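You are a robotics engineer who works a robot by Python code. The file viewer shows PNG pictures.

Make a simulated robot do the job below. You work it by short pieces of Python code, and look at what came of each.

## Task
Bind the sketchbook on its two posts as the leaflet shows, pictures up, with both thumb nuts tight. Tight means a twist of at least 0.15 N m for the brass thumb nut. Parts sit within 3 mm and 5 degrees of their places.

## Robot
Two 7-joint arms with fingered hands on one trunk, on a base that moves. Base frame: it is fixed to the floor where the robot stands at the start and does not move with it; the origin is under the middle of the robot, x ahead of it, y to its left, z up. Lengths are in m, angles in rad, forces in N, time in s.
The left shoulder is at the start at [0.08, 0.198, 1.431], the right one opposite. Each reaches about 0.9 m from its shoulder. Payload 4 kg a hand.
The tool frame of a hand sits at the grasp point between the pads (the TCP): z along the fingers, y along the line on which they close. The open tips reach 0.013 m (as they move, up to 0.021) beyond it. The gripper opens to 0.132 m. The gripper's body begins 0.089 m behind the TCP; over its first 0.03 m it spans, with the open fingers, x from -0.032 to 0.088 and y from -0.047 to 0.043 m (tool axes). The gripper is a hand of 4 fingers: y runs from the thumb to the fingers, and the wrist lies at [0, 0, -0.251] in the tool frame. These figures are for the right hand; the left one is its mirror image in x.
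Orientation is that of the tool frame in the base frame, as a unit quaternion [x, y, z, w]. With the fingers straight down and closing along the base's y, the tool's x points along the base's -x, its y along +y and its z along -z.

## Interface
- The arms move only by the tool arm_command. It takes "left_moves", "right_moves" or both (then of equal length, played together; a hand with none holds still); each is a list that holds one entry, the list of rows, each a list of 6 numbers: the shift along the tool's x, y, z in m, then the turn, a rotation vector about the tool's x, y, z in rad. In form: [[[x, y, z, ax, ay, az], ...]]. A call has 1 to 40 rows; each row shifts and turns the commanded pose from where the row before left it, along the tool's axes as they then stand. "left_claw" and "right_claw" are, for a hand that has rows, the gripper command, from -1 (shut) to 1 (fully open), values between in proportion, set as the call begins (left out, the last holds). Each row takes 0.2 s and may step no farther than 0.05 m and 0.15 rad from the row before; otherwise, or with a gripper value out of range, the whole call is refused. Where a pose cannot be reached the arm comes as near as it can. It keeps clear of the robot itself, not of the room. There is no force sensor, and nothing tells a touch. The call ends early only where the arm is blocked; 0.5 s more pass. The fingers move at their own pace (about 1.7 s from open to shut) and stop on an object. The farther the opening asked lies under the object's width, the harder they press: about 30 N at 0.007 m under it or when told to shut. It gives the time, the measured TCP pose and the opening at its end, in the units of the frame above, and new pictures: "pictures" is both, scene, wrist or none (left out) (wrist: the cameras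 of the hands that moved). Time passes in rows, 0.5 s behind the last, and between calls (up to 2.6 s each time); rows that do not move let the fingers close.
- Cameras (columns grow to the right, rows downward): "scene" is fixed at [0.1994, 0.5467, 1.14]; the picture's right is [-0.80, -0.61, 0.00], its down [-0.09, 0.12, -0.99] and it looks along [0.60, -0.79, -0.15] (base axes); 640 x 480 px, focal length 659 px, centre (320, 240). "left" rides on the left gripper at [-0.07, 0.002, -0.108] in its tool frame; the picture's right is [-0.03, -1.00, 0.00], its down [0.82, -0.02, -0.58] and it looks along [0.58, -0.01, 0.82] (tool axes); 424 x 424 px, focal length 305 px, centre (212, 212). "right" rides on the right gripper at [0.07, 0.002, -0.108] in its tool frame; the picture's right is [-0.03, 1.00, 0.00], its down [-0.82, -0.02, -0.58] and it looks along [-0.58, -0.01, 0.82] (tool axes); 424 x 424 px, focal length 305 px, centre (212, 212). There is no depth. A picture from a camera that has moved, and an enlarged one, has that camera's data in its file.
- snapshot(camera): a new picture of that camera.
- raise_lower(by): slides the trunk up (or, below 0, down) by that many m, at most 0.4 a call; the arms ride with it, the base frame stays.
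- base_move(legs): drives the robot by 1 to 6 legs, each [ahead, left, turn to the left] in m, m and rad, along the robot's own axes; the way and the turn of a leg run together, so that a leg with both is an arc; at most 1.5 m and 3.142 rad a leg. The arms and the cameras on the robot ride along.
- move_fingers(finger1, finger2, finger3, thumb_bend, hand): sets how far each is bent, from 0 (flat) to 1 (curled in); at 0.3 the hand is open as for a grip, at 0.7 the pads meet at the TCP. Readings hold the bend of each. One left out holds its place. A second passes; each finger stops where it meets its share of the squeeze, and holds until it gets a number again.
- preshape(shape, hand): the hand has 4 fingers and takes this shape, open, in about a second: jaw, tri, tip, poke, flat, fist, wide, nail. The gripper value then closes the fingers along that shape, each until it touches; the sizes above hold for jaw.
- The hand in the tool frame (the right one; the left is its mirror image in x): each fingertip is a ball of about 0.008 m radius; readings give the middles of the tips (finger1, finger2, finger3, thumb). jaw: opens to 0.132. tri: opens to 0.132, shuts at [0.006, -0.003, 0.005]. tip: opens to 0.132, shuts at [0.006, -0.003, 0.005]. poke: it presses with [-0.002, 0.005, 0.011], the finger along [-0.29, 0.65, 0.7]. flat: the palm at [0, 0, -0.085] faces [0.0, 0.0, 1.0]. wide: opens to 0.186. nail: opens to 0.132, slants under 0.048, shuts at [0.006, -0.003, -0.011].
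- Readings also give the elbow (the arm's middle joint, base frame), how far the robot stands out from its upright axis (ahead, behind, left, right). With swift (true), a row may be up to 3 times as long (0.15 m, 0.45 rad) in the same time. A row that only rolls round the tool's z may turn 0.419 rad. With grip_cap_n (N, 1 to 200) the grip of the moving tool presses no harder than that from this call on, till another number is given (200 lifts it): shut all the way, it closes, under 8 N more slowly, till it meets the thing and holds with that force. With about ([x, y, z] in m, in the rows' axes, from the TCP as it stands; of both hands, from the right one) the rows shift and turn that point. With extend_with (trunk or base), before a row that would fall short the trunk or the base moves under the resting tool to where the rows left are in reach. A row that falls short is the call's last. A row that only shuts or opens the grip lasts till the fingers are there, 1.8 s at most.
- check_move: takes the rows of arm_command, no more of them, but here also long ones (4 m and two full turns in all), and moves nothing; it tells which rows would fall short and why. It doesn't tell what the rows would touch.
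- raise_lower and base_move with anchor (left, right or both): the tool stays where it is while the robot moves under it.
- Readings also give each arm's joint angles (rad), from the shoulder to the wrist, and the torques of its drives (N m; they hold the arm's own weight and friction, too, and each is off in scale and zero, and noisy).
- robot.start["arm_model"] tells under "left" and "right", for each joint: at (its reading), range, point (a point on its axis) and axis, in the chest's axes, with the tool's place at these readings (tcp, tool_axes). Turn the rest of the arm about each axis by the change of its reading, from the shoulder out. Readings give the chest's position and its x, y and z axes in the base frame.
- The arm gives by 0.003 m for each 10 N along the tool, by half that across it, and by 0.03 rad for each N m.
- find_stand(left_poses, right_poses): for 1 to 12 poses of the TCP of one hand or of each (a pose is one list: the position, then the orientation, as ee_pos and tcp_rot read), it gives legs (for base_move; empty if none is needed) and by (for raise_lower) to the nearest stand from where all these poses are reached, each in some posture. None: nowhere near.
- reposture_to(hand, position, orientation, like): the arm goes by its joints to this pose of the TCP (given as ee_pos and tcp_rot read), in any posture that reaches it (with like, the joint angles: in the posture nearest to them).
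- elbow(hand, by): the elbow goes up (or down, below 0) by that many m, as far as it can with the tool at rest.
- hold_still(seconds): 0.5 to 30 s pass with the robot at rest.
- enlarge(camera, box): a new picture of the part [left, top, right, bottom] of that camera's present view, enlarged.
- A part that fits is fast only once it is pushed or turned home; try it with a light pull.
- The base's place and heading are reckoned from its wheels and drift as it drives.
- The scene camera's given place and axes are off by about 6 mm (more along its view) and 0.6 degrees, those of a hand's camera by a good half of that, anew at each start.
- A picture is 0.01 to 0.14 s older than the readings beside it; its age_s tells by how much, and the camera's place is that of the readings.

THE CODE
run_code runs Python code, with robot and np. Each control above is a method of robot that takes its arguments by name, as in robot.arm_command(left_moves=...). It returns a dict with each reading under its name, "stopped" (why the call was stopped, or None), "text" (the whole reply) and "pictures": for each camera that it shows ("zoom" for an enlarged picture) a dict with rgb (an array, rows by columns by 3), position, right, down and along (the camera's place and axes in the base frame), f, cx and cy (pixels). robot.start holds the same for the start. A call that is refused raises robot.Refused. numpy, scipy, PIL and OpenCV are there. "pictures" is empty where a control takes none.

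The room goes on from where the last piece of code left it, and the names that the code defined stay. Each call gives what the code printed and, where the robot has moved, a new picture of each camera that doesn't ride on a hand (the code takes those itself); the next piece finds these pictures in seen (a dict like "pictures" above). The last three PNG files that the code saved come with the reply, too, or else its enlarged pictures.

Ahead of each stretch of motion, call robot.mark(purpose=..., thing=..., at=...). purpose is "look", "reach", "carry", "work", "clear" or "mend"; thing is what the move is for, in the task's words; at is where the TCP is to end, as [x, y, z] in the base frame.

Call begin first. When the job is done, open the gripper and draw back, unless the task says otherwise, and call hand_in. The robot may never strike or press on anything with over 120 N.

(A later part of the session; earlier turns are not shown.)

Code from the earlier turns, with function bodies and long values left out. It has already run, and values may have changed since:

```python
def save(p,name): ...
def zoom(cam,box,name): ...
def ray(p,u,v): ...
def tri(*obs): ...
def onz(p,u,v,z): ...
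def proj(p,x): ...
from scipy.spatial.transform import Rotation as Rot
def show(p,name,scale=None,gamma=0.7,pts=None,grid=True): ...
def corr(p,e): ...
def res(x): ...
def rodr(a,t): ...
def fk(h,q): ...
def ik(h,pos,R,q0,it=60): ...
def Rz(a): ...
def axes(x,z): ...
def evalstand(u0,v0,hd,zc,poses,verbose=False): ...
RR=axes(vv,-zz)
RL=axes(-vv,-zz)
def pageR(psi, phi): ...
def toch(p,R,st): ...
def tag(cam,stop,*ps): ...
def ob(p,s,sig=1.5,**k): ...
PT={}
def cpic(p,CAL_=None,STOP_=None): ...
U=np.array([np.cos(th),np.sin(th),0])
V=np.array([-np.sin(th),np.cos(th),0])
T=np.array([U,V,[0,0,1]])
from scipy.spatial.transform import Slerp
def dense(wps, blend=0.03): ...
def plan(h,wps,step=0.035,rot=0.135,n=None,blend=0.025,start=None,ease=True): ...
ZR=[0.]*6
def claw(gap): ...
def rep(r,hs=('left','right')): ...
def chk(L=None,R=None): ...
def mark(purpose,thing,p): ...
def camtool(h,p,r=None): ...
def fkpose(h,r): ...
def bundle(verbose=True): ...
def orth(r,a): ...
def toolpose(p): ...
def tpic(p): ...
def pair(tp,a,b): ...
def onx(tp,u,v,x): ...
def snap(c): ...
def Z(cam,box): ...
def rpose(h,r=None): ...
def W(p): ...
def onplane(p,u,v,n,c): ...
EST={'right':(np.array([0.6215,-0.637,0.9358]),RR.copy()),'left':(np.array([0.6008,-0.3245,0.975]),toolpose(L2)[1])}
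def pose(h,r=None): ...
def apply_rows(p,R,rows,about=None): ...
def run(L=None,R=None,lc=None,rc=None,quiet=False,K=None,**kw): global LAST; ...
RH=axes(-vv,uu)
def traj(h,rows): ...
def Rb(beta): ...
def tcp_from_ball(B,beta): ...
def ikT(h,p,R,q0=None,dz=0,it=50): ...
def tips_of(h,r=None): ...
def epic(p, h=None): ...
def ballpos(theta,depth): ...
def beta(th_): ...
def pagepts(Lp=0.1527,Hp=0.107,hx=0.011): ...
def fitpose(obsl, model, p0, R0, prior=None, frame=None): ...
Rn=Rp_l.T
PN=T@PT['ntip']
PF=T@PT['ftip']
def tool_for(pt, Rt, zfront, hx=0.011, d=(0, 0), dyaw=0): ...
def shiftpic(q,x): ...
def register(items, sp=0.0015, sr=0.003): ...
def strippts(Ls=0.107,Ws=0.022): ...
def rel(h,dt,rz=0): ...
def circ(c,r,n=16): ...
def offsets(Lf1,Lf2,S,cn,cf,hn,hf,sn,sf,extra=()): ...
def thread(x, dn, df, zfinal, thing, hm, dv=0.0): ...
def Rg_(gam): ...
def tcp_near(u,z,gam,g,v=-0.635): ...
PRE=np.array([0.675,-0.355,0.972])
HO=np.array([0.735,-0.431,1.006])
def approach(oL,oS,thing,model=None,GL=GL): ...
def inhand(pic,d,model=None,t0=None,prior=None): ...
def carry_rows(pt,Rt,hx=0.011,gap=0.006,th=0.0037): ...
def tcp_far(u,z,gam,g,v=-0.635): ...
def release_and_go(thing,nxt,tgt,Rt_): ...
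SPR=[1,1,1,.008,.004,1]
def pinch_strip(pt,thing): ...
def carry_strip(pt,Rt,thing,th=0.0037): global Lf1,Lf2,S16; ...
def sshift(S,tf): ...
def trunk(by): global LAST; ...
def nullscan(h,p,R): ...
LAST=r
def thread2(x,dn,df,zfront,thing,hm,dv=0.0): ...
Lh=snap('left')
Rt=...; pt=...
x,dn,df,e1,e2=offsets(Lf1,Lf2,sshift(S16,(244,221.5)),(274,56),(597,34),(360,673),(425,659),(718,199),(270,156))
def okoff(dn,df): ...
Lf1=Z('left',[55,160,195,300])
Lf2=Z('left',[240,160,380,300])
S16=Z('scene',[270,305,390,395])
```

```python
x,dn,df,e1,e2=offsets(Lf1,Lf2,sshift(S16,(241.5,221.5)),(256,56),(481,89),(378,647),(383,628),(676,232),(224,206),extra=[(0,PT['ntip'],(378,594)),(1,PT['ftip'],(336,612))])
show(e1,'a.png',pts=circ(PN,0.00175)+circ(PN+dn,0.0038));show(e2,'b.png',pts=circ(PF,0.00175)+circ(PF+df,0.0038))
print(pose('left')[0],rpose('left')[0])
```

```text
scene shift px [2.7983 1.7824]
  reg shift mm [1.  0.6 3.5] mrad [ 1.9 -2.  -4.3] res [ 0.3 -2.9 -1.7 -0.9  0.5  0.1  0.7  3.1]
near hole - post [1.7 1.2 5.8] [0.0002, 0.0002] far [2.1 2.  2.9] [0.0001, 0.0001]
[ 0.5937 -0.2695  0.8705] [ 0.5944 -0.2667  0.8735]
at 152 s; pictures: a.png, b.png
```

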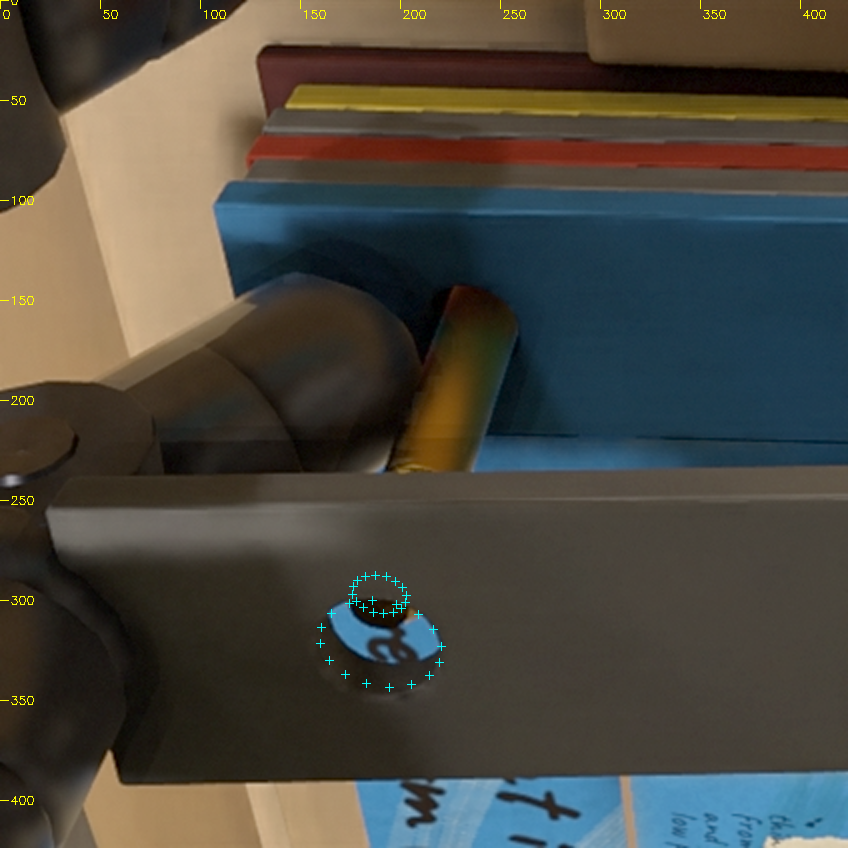

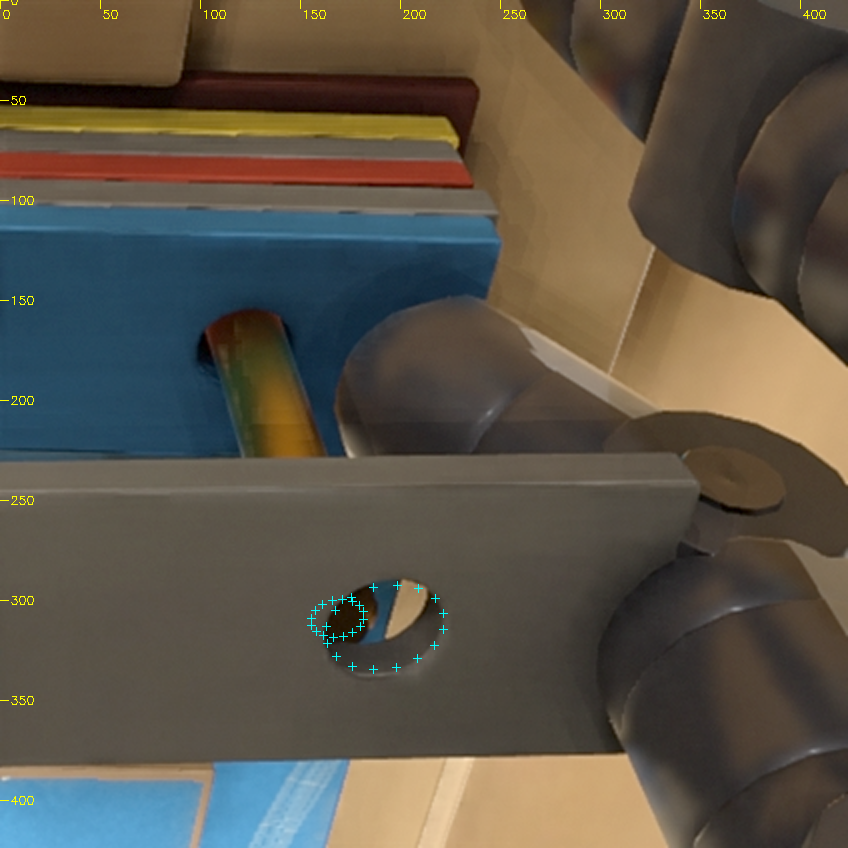

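```python
p_,R_=pose('left')
rows=plan('left',[(p_+[0,0,0.0055],R_)],ease=False);st_=apply_rows(p_,R_,rows)
rows+=plan('left',[(p_+[-0.0015,-0.001,0.006],R_)],ease=False,start=st_)
mark('mend','third spacer strip',p_+[-0.0015,-0.001,0.006])
r=run(rows);print(r['left_fingertips'])
Lf1=Z('left',[55,160,195,300]);Lf2=Z('left',[240,160,380,300]);show(Lf1,'a.png');show(Lf2,'b.png');S16=Z('scene',[270,305,390,395]);show(S16,'c.png')
```

```text
t 152.9 stopped None chest z 1.378
  left est [ 0.5929 -0.2699  0.8763] read-cmd mm [ 2.7  2.4 -1. ] mrad [-0.  3.  1.] fk-cmd [ 0.4  3.7 -0.6] gap 0.0872 q [-0.43 -0.43  0.6   1.72  2.22  2.42 -0.27]
[[-0.0174, 0.0522, 0.0063], [0.0179, 0.0487, 0.0059], [0.018, -0.0514, 0.0061], [-0.0182, -0.0518, 0.005]]
at 153 s; pictures: scene, a.png, b.png, c.png
```

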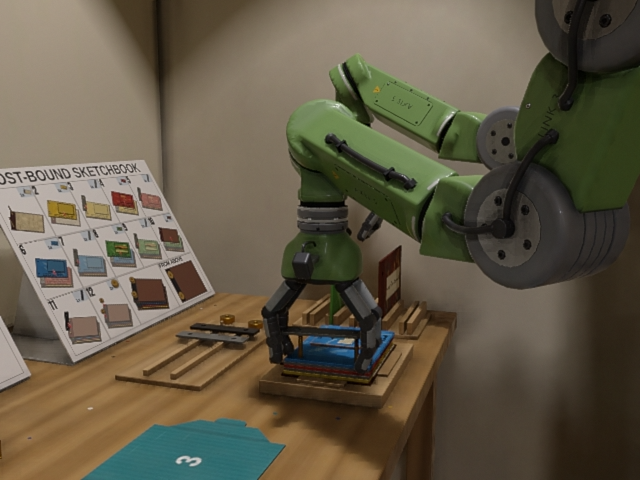

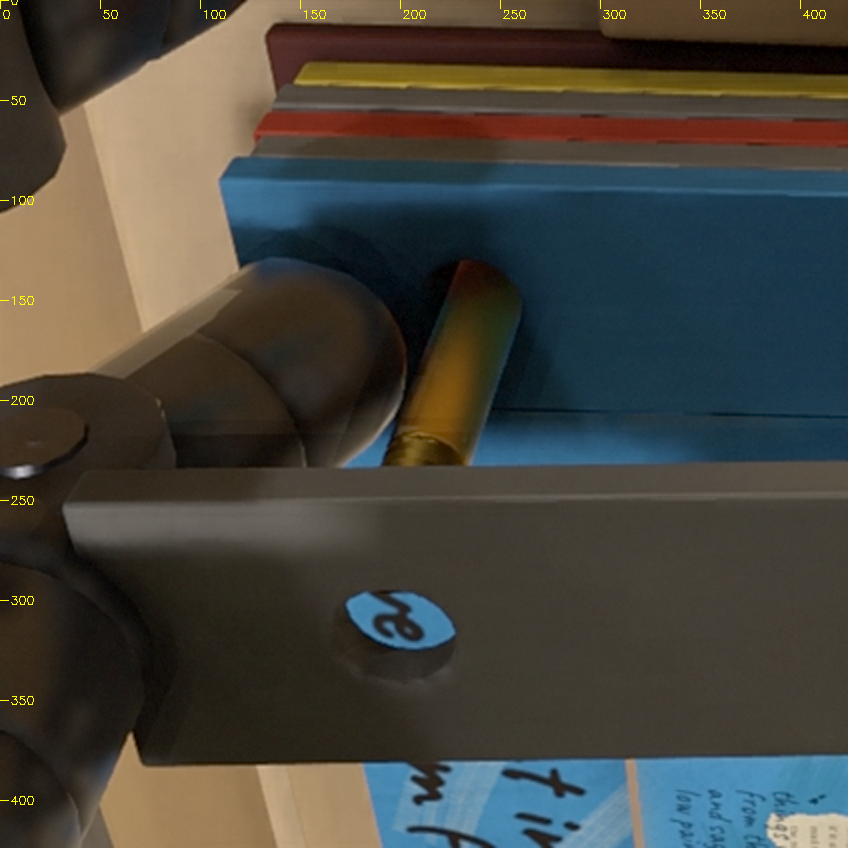

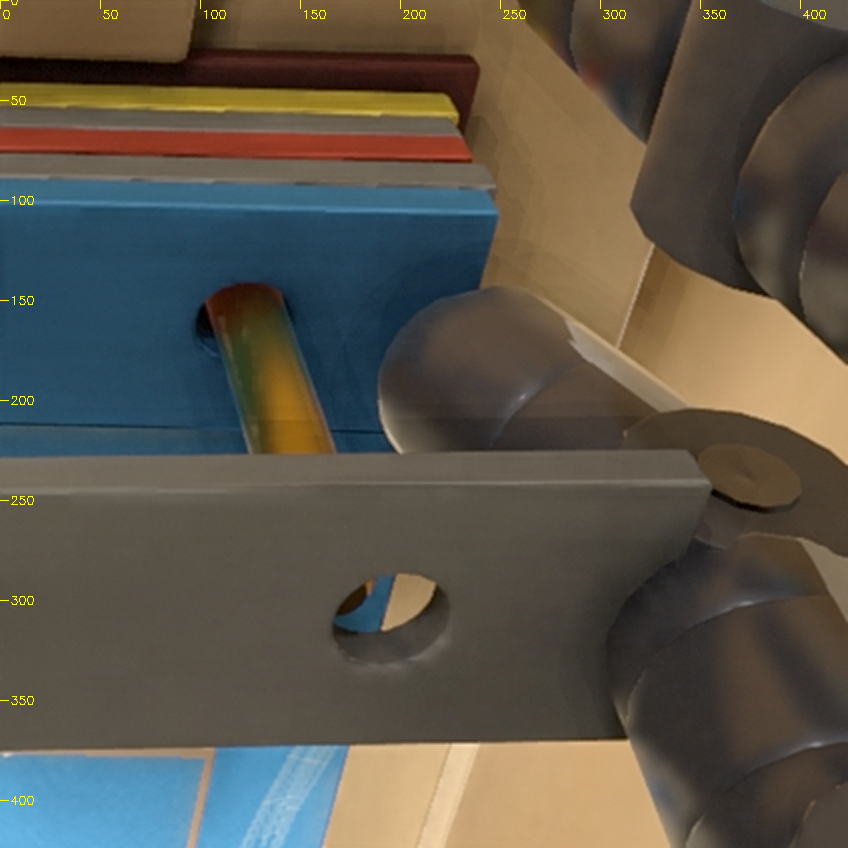

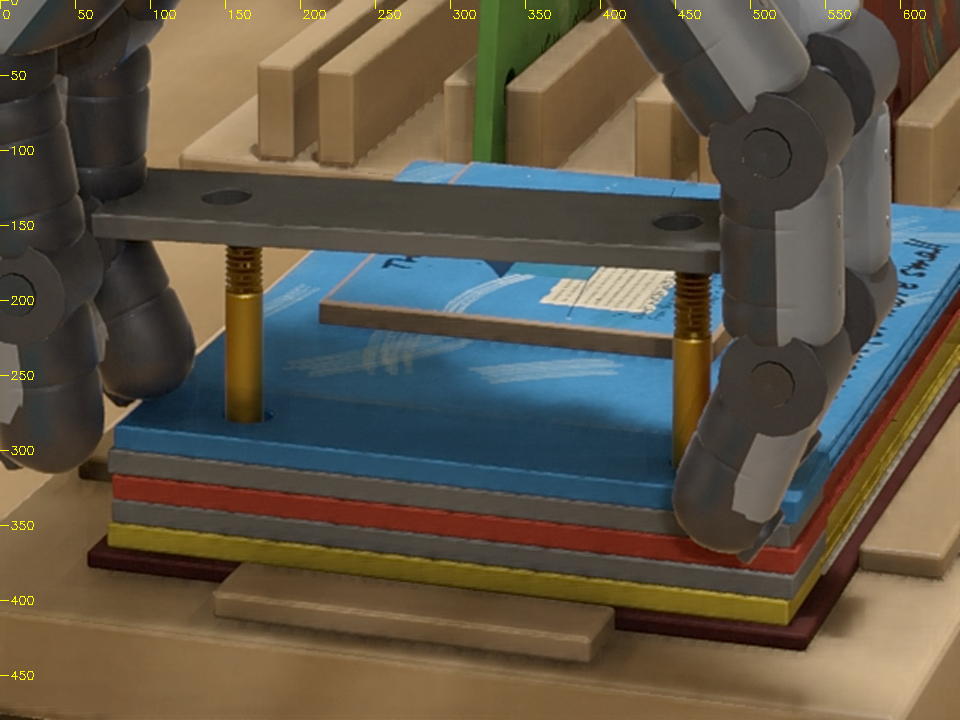

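```python
x,dn,df,e1,e2=offsets(Lf1,Lf2,sshift(S16,(244.5,221.5)),(265,36),(481,68),(394,636),(391,618),(679,222),(226,197),extra=[(1,PT['ftip'],(335,585))])
cS=cpic(sshift(S16,(244.5,221.5)))
print('far end corners',T@tri((e2,711/2,484/2),(cS,93/1.5,213/1.5))[0]-PF, T@onplane(cS,148/1.5,169/1.5,U,0.6485)-PF)
o=(tpic(Lf1),2,dict(SB=(63,508),FB=(143,765),hB=(394,636)));o2=(tpic(Lf2),2,dict(ST=(711,484),hT=(391,618)))
pt2,Rt2=fitpose([o,o2],strippts(),np.array([0.018,0,-0.025]),Rn,frame='own');print(pt2,Rot.from_matrix(Rt2@Rn.T).as_rotvec())
```

```text
scene shift px [4.7983 1.7824]
  reg shift mm [ 1.5  0.4 -0.1] mrad [ 1.4 -2.1 -4.2] res [ 1.  -2.6 -2.1  0.2  1.1  1.9]
near hole - post [2.1 0.4 7. ] [0.0001, 0.0001] far [2.5 1.3 4.1] [0.0001, 0.0001]
scene shift px [4.7983 1.7824]
far end corners [0.0203 0.0124 0.003 ] [ 0.0191 -0.0082  0.0043]
  fit res [-0.6 -0.3  0.7 -0.6 -0.5  0.8 -1.5  0.1  2.   0.1]
[ 0.0187 -0.0017 -0.0225] [-0.0555  0.0074  0.0059]
at 153 s; pictures: none, as the robot has not moved
```

```python
p_,R_=pose('left');R2=Rz(-0.011)@R_
q_=p_+R_@pt2-R2@pt2+[-0.0018,-0.0009,0]
rows=plan('left',[(q_,R2)],ease=False)+[ZR];st_=apply_rows(p_,R_,rows);rows+=plan('left',[(q_+[0,0,-0.001],R2)],ease=False,start=st_)
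r=run(rows);print(r['left_fingertips'])
Lf1=Z('left',[55,160,195,300]);Lf2=Z('left',[240,160,380,300]);show(Lf1,'a.png');show(Lf2,'b.png');S16=Z('scene',[270,305,390,395]);show(S16,'c.png')
```

```text
t 154.0 stopped None chest z 1.3781
  left est [ 0.5911 -0.2704  0.8751] read-cmd mm [-0.8  1.5 -0.6] mrad [-0.  2.  3.] fk-cmd [-1.7  2.9 -0.2] gap 0.0862 q [-0.44 -0.43  0.59  1.72  2.22  2.41 -0.27]
[[-0.0174, 0.0522, 0.0063], [0.0183, 0.0502, 0.0044], [0.018, -0.0504, 0.0054], [-0.0182, -0.0518, 0.005]]
at 154 s; pictures: scene, a.png, b.png, c.png
```

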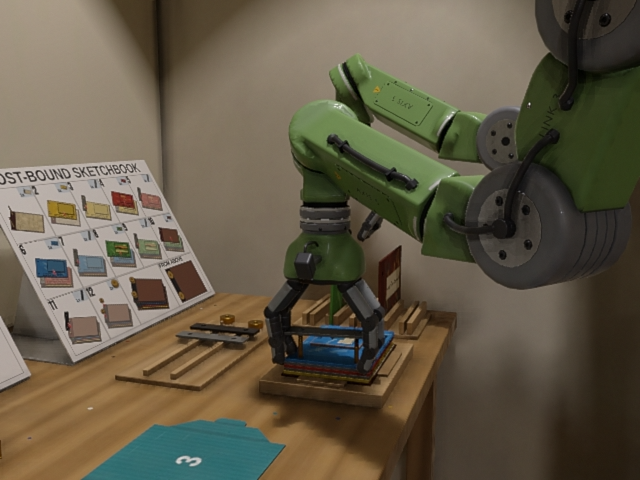

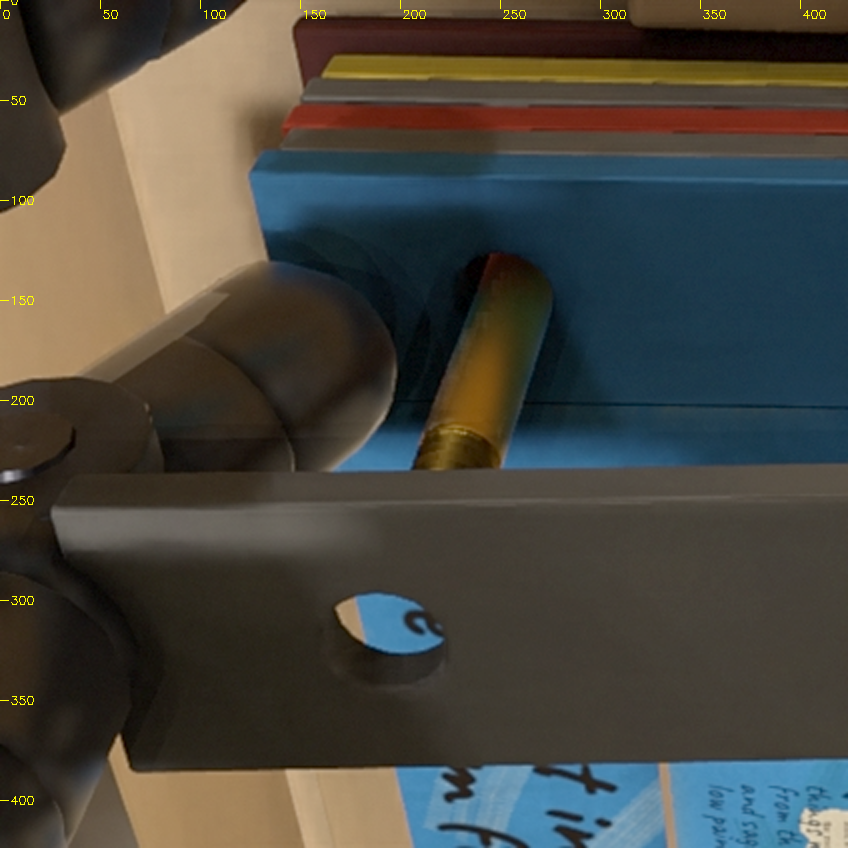

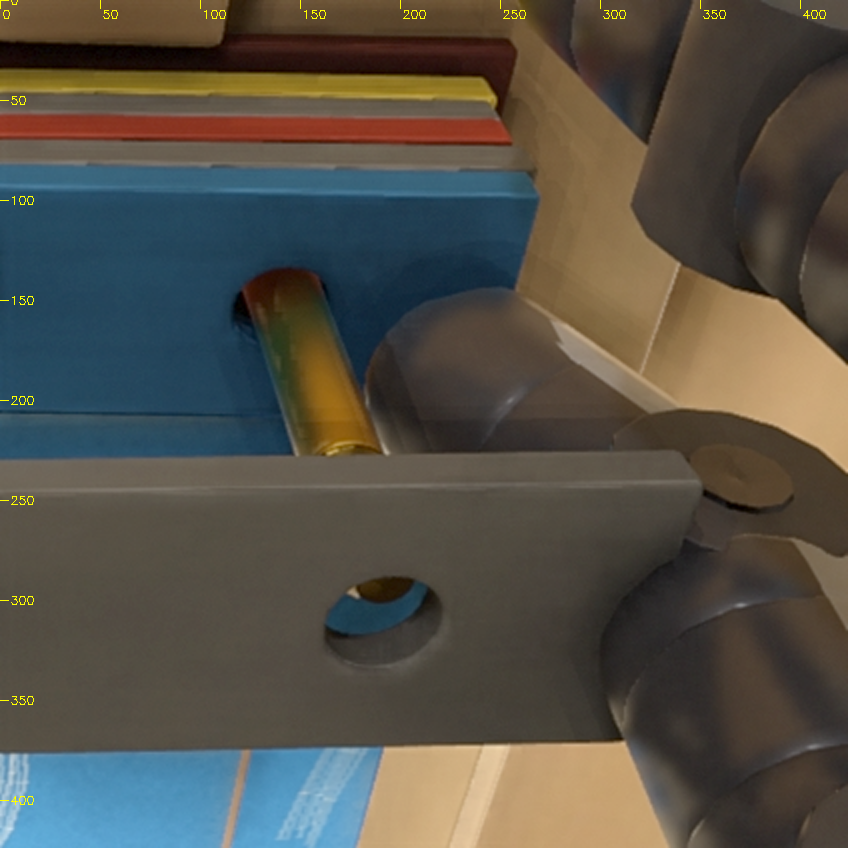

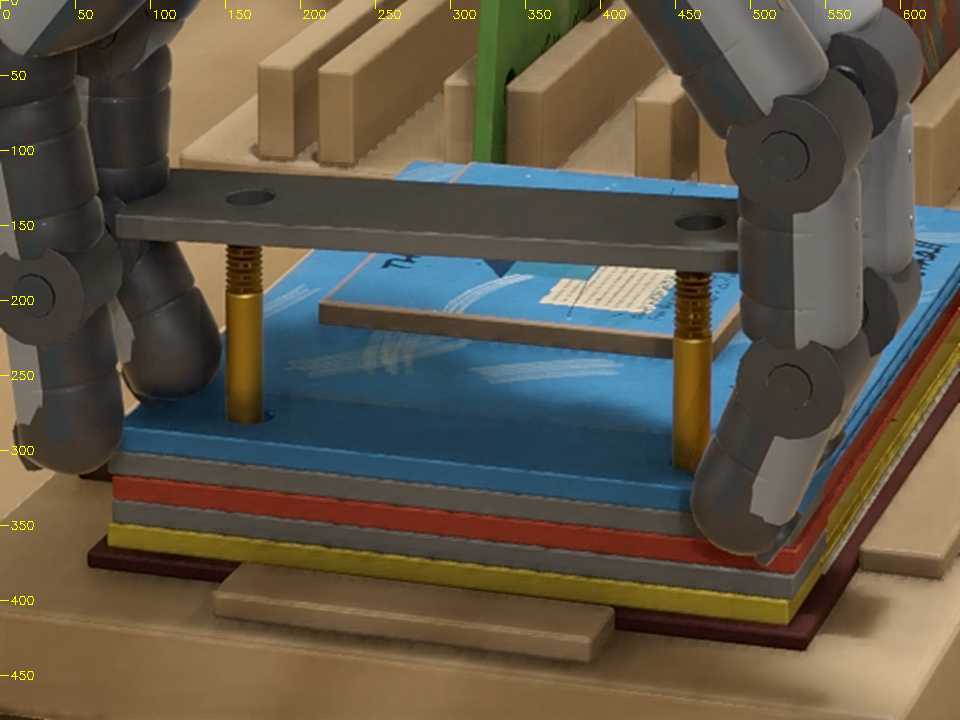

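```python
x,dn,df,e1,e2=offsets(Lf1,Lf2,sshift(S16,(244.5,221.5)),(292,29),(517,50),(386,640),(383,621),(701,222),(251,197),extra=[(1,PT['ftip'],(386,569))])
```

```text
scene shift px [4.7983 1.7824]
  reg shift mm [ 0.5 -0.7  0.5] mrad [ 1.4 -3.2 -4.3] res [ 1.2 -2.4 -1.1 -0.3 -0.   2.3]
near hole - post [-1.1 -0.6  7. ] [0.0001, 0.0001] far [-0.9 -0.6  3.8] [0.0001, 0.0001]
at 154 s; pictures: none, as the robot has not moved
```

```python
p_,R_=pose('left')
r=run(plan('left',[(p_+[0.0007,0.0005,-0.0015],R_)],ease=False))
S16=Z('scene',[270,305,390,395]);show(S16,'a.png');show(Z('left',[240,160,380,300]),'b.png')
```

```text
t 154.7 stopped None chest z 1.3778
  left est [ 0.5916 -0.2697  0.8738] read-cmd mm [-0.8  0.7  0.7] mrad [-3. -1.  2.] fk-cmd [-1.8  0.5  0.7] gap 0.0858 q [-0.44 -0.43  0.59  1.73  2.23  2.41 -0.27]
at 155 s; pictures: scene, a.png, b.png
```

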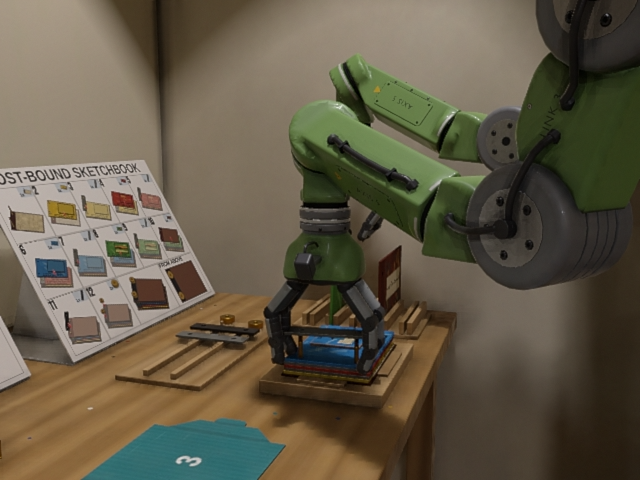

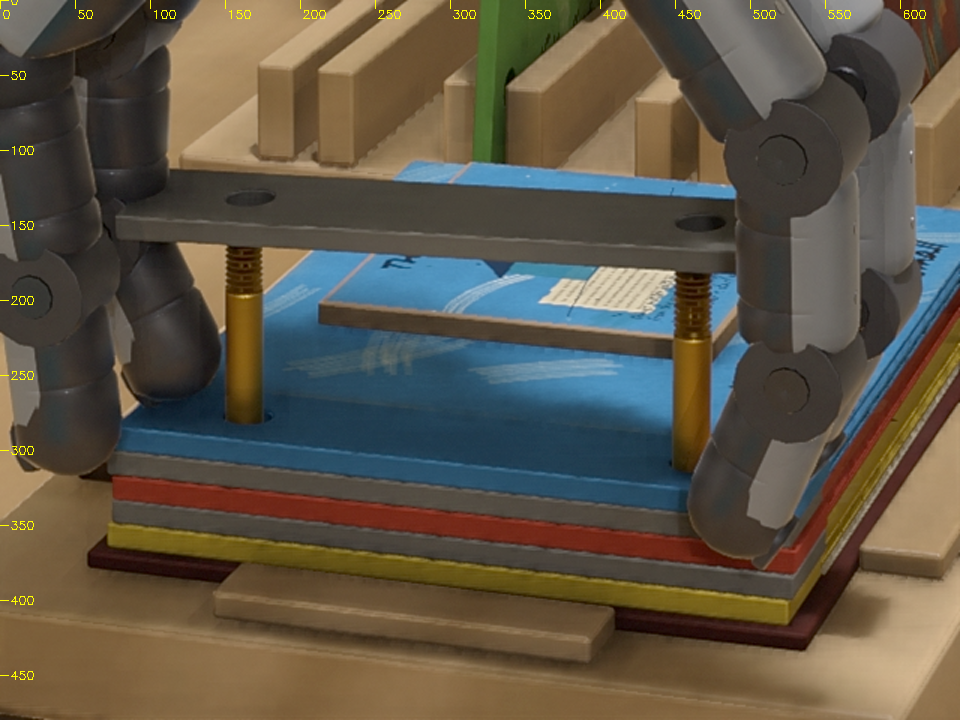

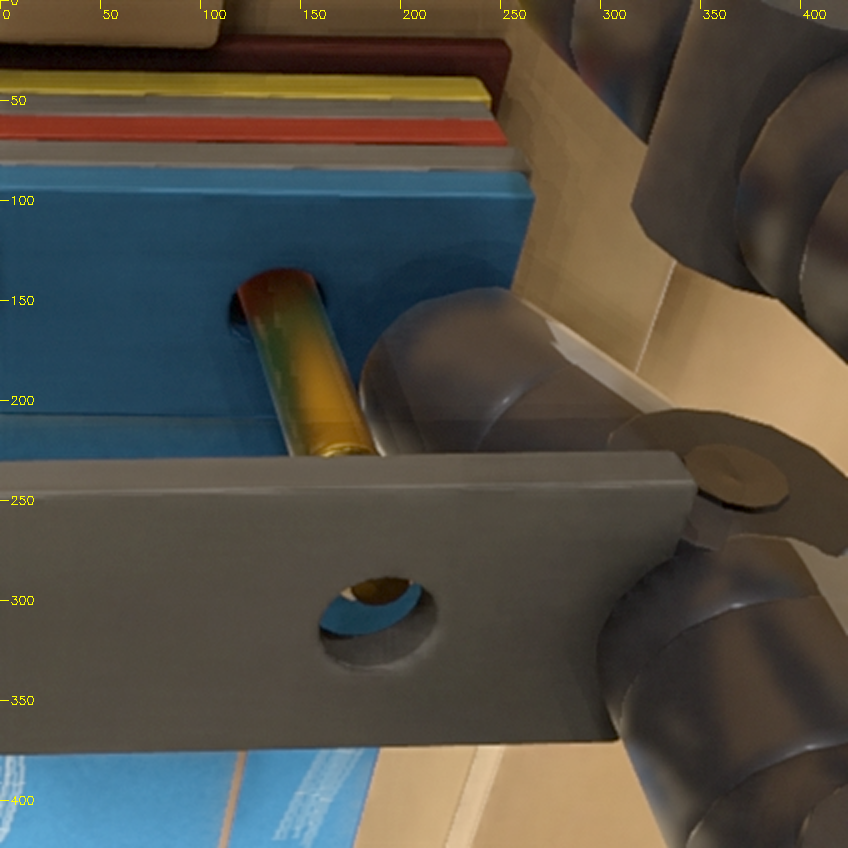

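```python
r=run([[0,0,-0.001,0,0,0],ZR,ZR],lc=claw(0.124))
show(Z('scene',[270,305,390,395]),'a.png');show(snap('left'),'b.png')
```

```text
t 155.8 stopped None chest z 1.3795
  left est [ 0.5917 -0.2697  0.8745] read-cmd mm [ 0.4 -0.  -1.2] mrad [2. 3. 2.] fk-cmd [-1.7  2.9 -0.6] gap 0.1249 q [-0.44 -0.43  0.59  1.72  2.23  2.41 -0.27]
at 156 s; pictures: scene, a.png, b.png
```

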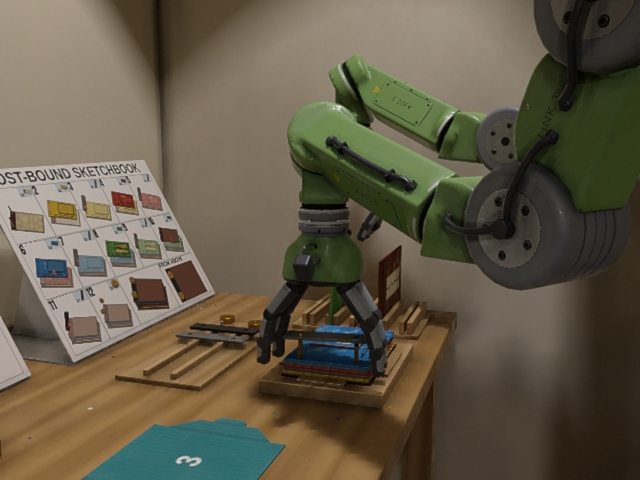

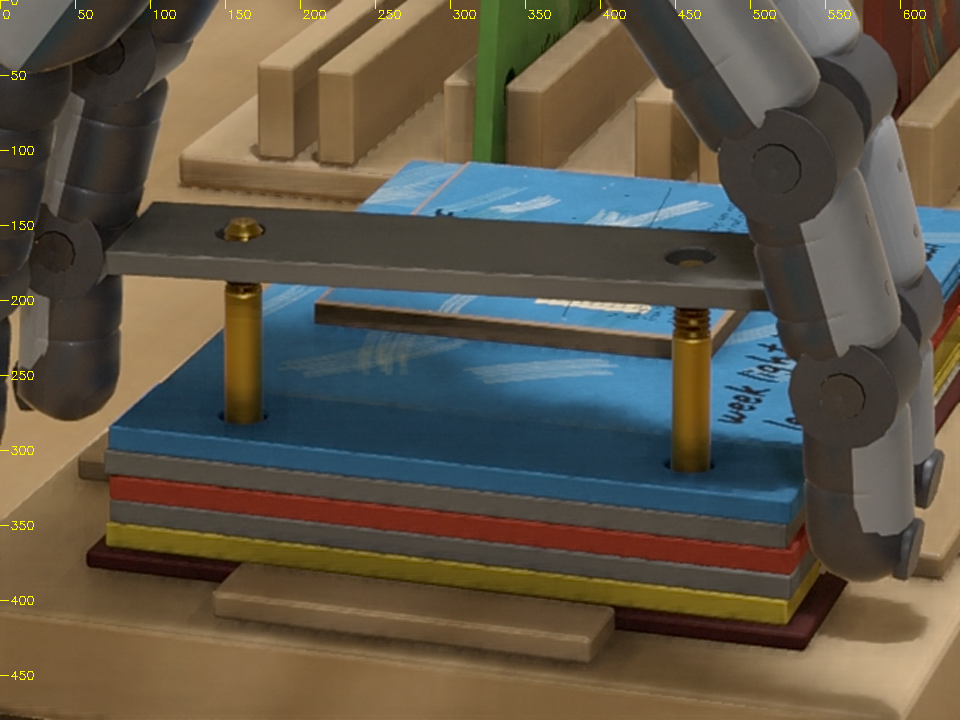

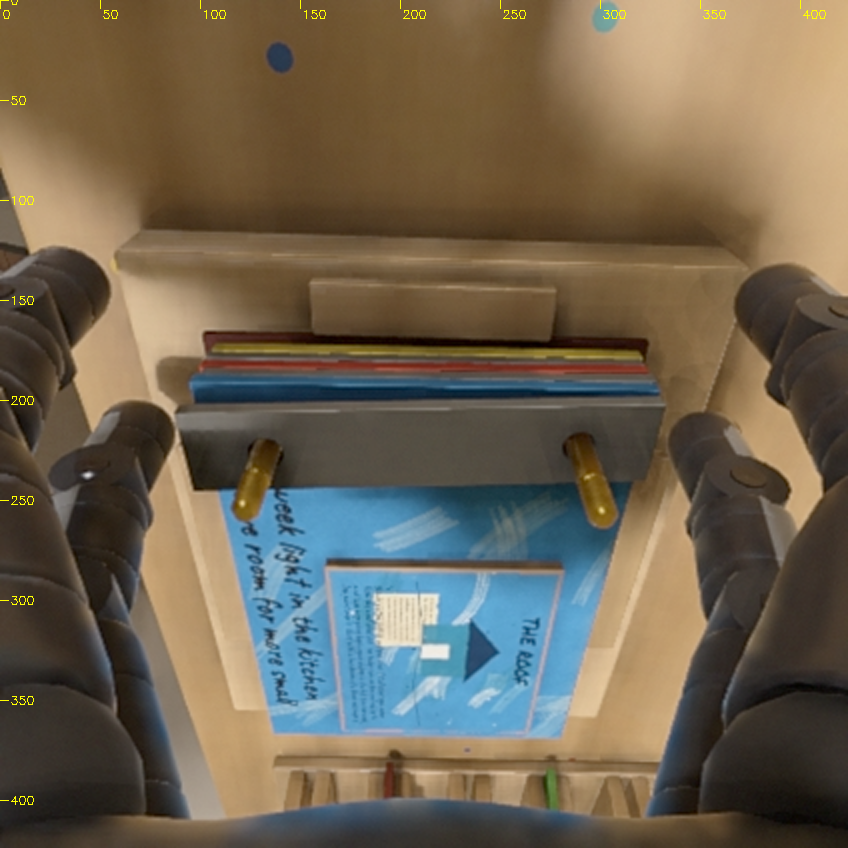

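```python
show(Z('scene',[270,315,390,405]),'a.png');show(snap('left'),'b.png')
Rq=Z('right',[100,40,340,280]);show(Rq,'c.png')
```

```text
at 156 s; pictures: a.png, b.png, c.png
```

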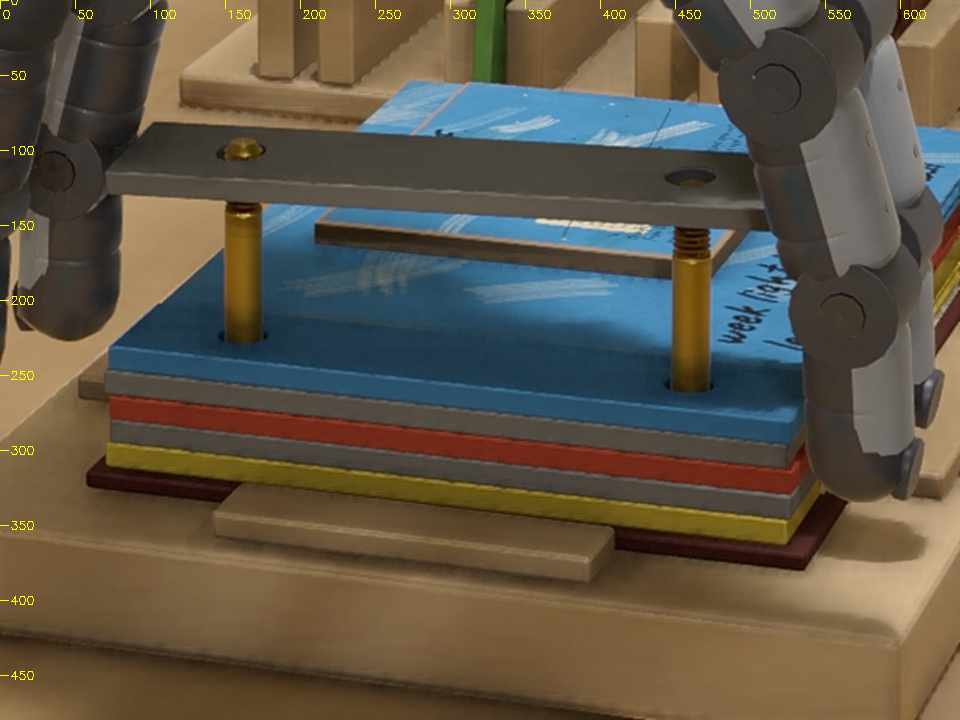

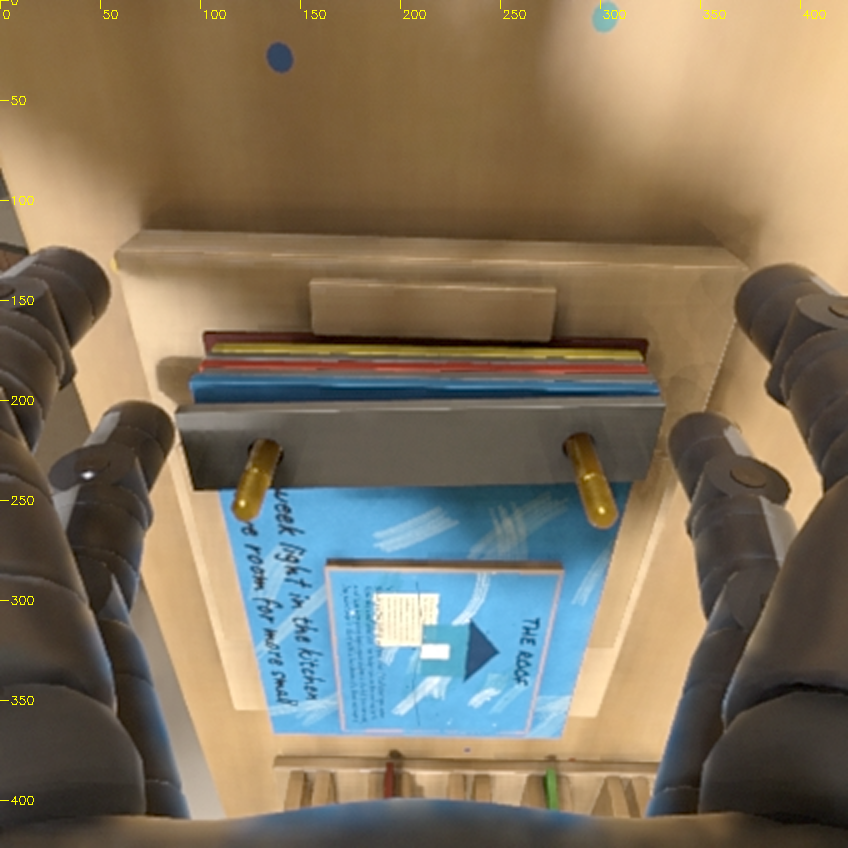

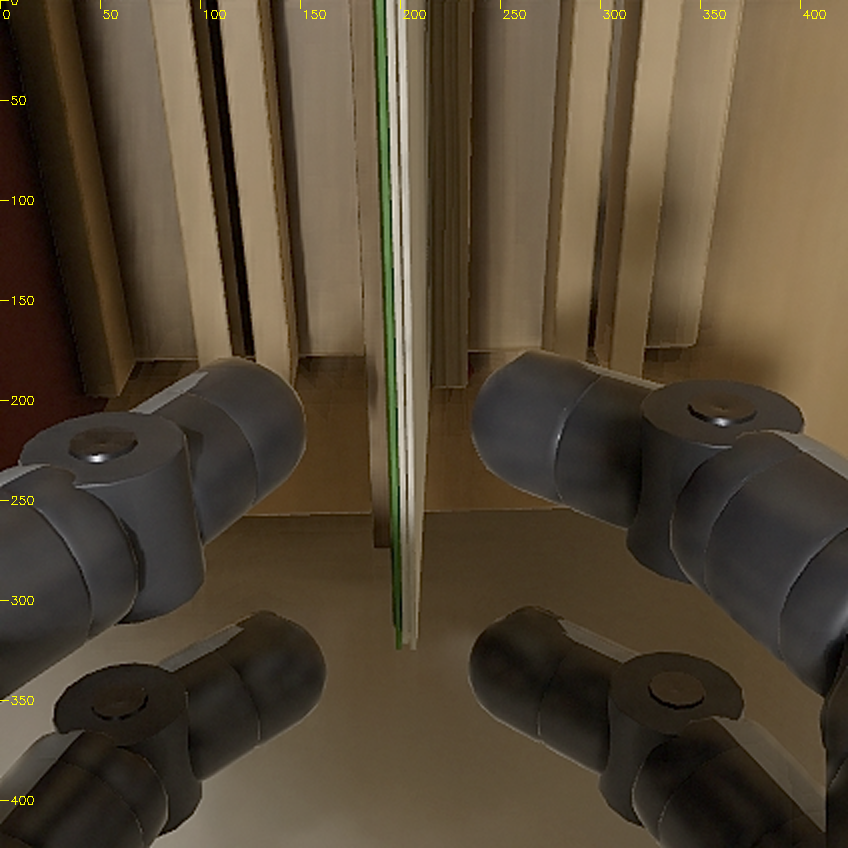

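```python
e=epic(Rq);m=T@onplane(e,397/2,650/2,V,-0.6708);m2=T@onz(e,397/2,650/2,0.9366);print(m,m2,T@PT['greenTR'],pose('right')[0],rpose('right')[0])
p_,R_=pose('right');EST['right']=(p_+[(T@PT['greenTR'])[0]-m[0],0,-0.003],R_)
p_,R_=pose('left')
Lr=[ZR]+plan('left',[([p_[0],p_[1],0.93],RL),([0.61,-0.29,0.975],Slerp([0,1],Rot.from_matrix([RL,RH]))(0.3).as_matrix()),(PRE,RH)],step=0.03,blend=0.02)
tg=np.array([0.6568,-0.635,0.918])
Rr=plan('right',[(tg+[0,0,0.035],RR),(tg,RR)],step=0.009,blend=0.004)
c=chk(Lr,Rr)
if 'every row is in reach' in c['text']:
    mark('reach','green page',tg)
    r=run(Lr,Rr)
    Rq=Z('right',[100,60,340,330]);show(Rq,'a.png');show(Z('scene',[270,315,390,405]),'b.png')
```

```text
[ 0.6563 -0.6708  0.9407] [ 0.6562 -0.674   0.9366] [ 0.6561 -0.6708  0.9365] [ 0.6559 -0.6353  0.9728] [ 0.6552 -0.6352  0.969 ]
every row is in reach
left fingertips at the last pose, as now bent (base frame): [[0.754, -0.1, 0.901], [0.767, -0.134, 0.905], [0.767, -0.134, 1.038], [0.752, -0.101, 1.041]]
right fingertips at the last pose, as now bent (base frame): [[0.835, -0.368, 0.912], [0.848, -0.401, 0.912], [0.815, -0.413, 0.912], [0.802, -0.379, 0.912]]
t 159.5 stopped None chest z 1.3796
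  left est [ 0.6753 -0.3551  0.9718] read-cmd mm [ 1.  -0.3 -1. ] mrad [-2. -2. -4.] fk-cmd [-1.5  2.4  1.2] gap 0.124 q [-1.11 -0.26  0.13  1.58  1.08  1.56  1.24]
  right est [ 0.6569 -0.6349  0.9181] read-cmd mm [0.5 0.5 0.5] mrad [-0.  0. -3.] fk-cmd [-3.   3.3  2. ] gap 0.0204 q [ 0.18 -0.12  0.78  1.26  2.18  2.47  1.8 ]
at 160 s; pictures: scene, a.png, b.png
```

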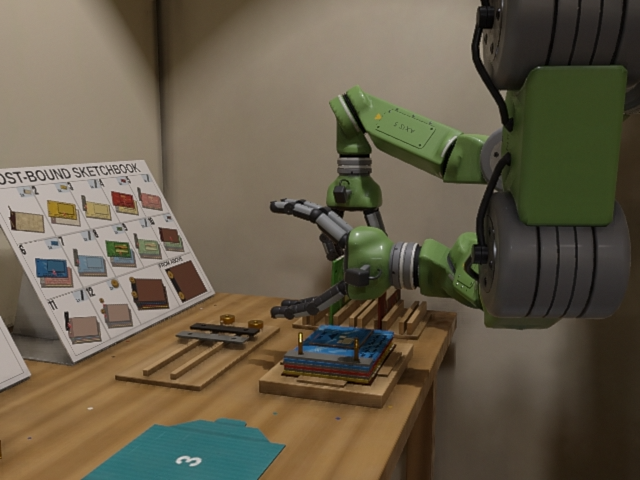

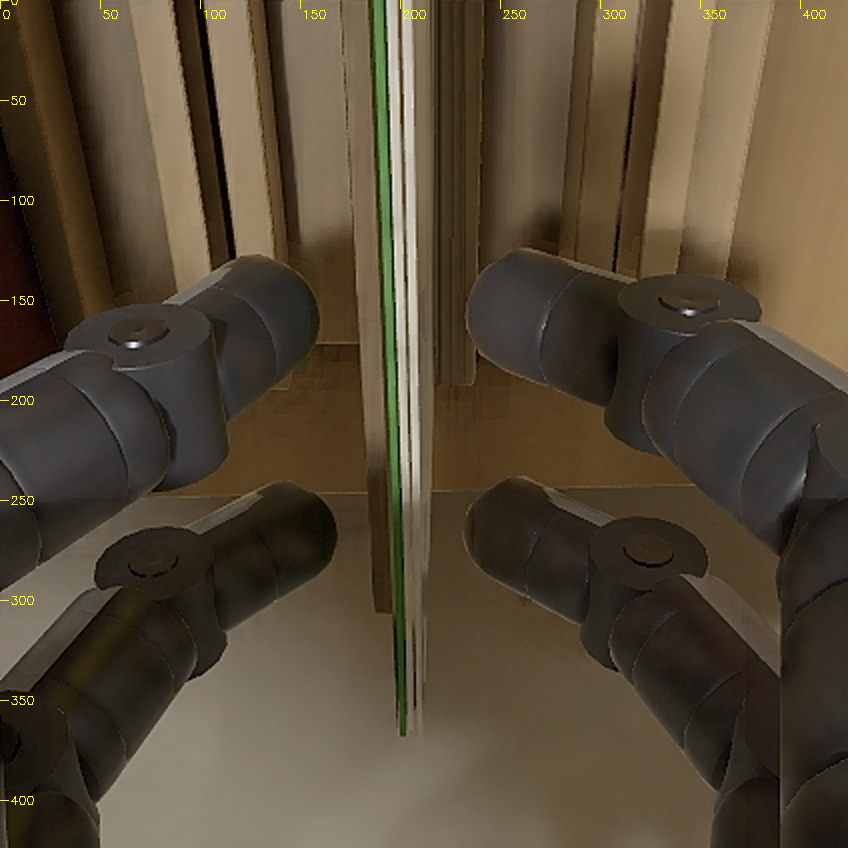

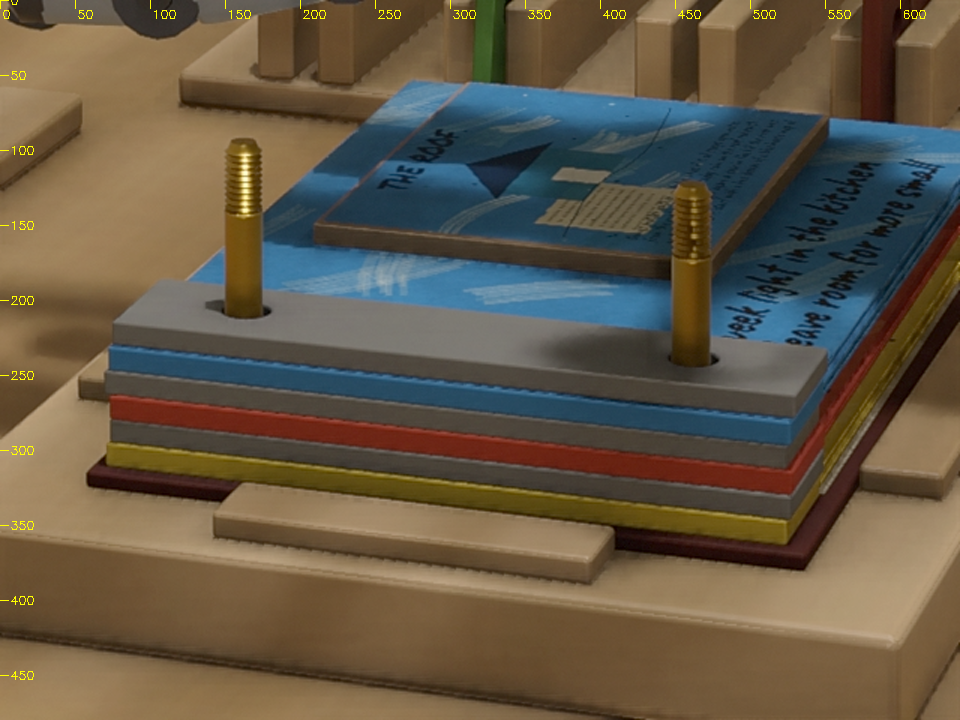

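```python
r=run(R=[ZR],rc=-1,grip_cap_n=12);print(r['right_fingertips'])
ys=[abs(t[1]) for t in r['right_fingertips']]
if 0.008<np.mean(ys)<0.0115:
    p_,R_=pose('right')
    rows=plan('right',[(p_+[0.0005,0,0.024],RR)],step=0.012,ease=False);st_=apply_rows(p_,R_,rows)
    rows+=plan('right',[([0.665,-0.632,0.972],RR),([0.737,-0.57,1.004],RR),(HO+[0,0,-0.001],RR)],step=0.025,blend=0.02,start=st_)
    c=chk(R=rows);mark('carry','green page',HO)
    r=run(R=rows)
    La=snap('left');show(La,'a.png');S13=Z('scene',[205,190,365,330]);show(S13,'b.png')
```

```text
t 161.0 stopped None chest z 1.3796
  right est [ 0.6571 -0.6348  0.9182] read-cmd mm [0.6 0.3 0.2] mrad [-0.  0. -2.] fk-cmd [-3.3  3.2  1.3] gap 0.005 q [ 0.18 -0.12  0.78  1.26  2.18  2.47  1.8 ]
[[0.0175, 0.0093, 0.005], [-0.0186, 0.0107, 0.0052], [-0.0177, -0.0074, 0.0061], [0.0185, -0.0093, 0.0048]]
every row is in reach
right fingertips at the last pose, as now bent (base frame): [[0.837, -0.152, 0.999], [0.848, -0.186, 0.999], [0.831, -0.192, 0.999], [0.819, -0.158, 1.0]]
t 164.6 stopped None chest z 1.3779
  right est [ 0.7345 -0.431   1.0046] read-cmd mm [-1.9  0.1 -1.8] mrad [-1.  2.  7.] fk-cmd [-3.2  1.4 -0.5] gap 0.0051 q [-0.31 -0.    1.1   0.9   2.05  2.63  2.15]
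at 165 s; pictures: scene, a.png, b.png
```

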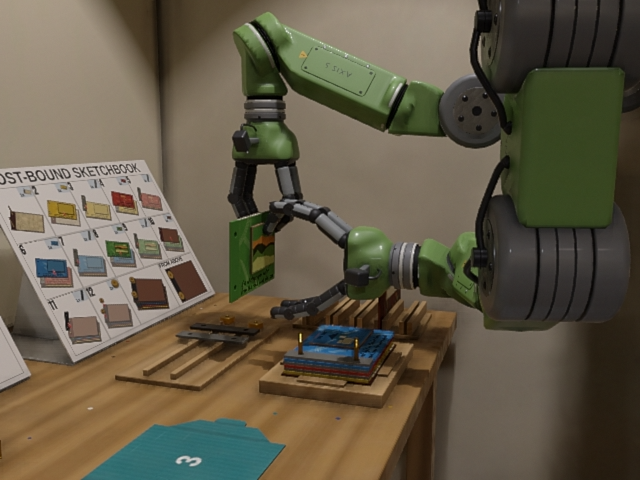

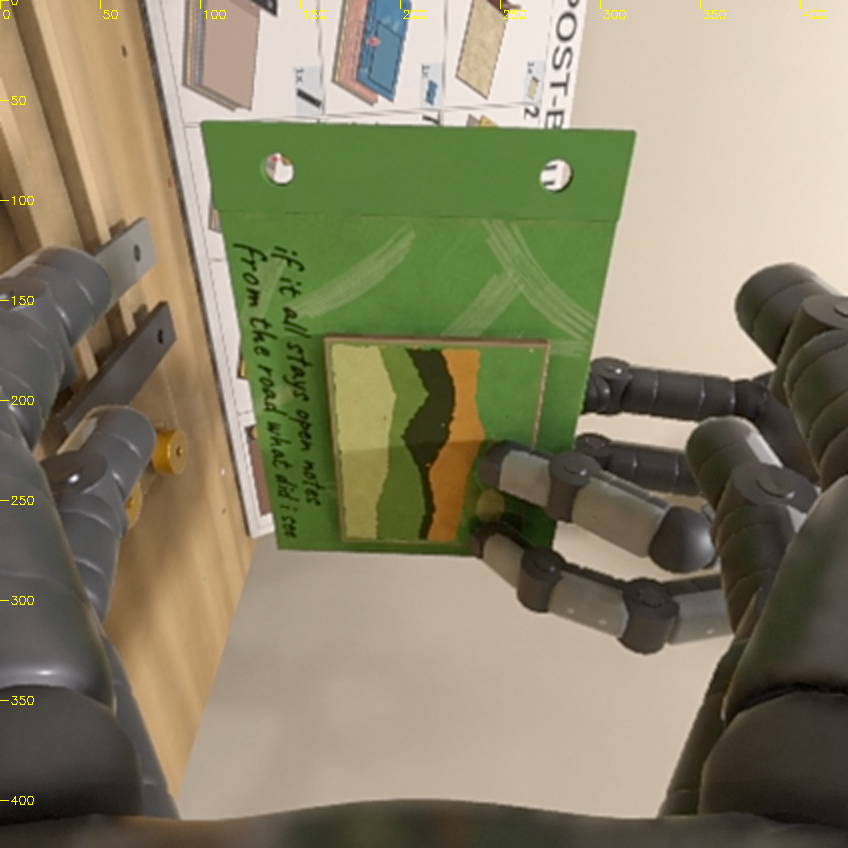

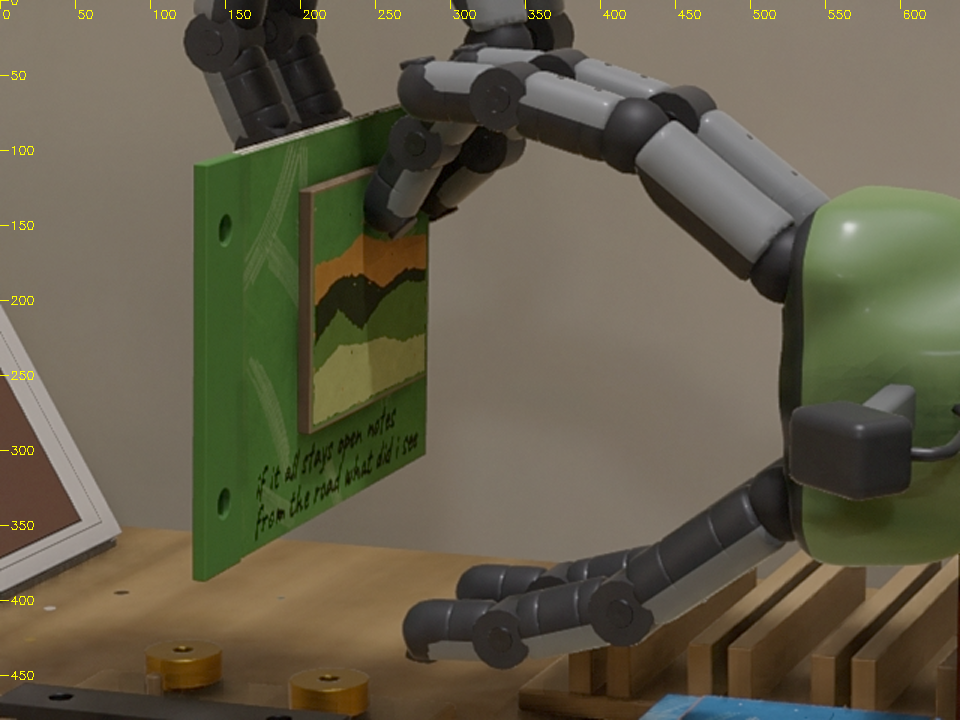

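```python
import inspect
print(pose('left'),pose('right'))
```

```text
(array([ 0.6753, -0.3551,  0.9718]), array([[-0.0009,  0.0004,  1.0001],
       [-1.    , -0.0006, -0.0009],
       [ 0.0005, -1.    ,  0.0004]])) (array([ 0.7345, -0.431 ,  1.0046]), array([[-0.0017,  1.    , -0.0004],
       [ 1.    ,  0.0017, -0.0003],
       [-0.0003, -0.0004, -1.    ]]))
at 165 s; pictures: none, as the robot has not moved
```

```python
oL=(epic(La),2,dict(SB=(201,121),ST=(636,131),FB=(277,549),hB=(279,169),hT=(556,176)));oS=(cpic(S13),1.5,dict(ST=(206,167),SB=(204,581),FB=(426,454),hT=(225,231),hB=(224,503)))
r=approach(oL,oS,'green page',GL=np.array([0.041,0,0.002]))
Lb=snap('left');show(Lb,'a.png')
```

```text
fit res [-1.3 -0.3 -1.9 -0.7 -0.5  0.1 -2.3 -0.1 -1.1 -0.4  0.7 -1.   0.1 -1.6 -0.  -0.5  0.2 -1.8 -0.6 -0.5]
[ 0.7329 -0.3158  0.9685] [-0.0081 -0.0319  0.0045]
t 165.8 stopped None chest z 1.3779
  left est [ 0.7309 -0.3566  0.9685] read-cmd mm [-1.   0.8 -1. ] mrad [ 6.  4. -4.] fk-cmd [-0.5  0.8 -0. ] gap 0.124 q [-0.93 -0.15  0.05  1.52  1.09  1.35  1.37]
at 166 s; pictures: scene, a.png
```

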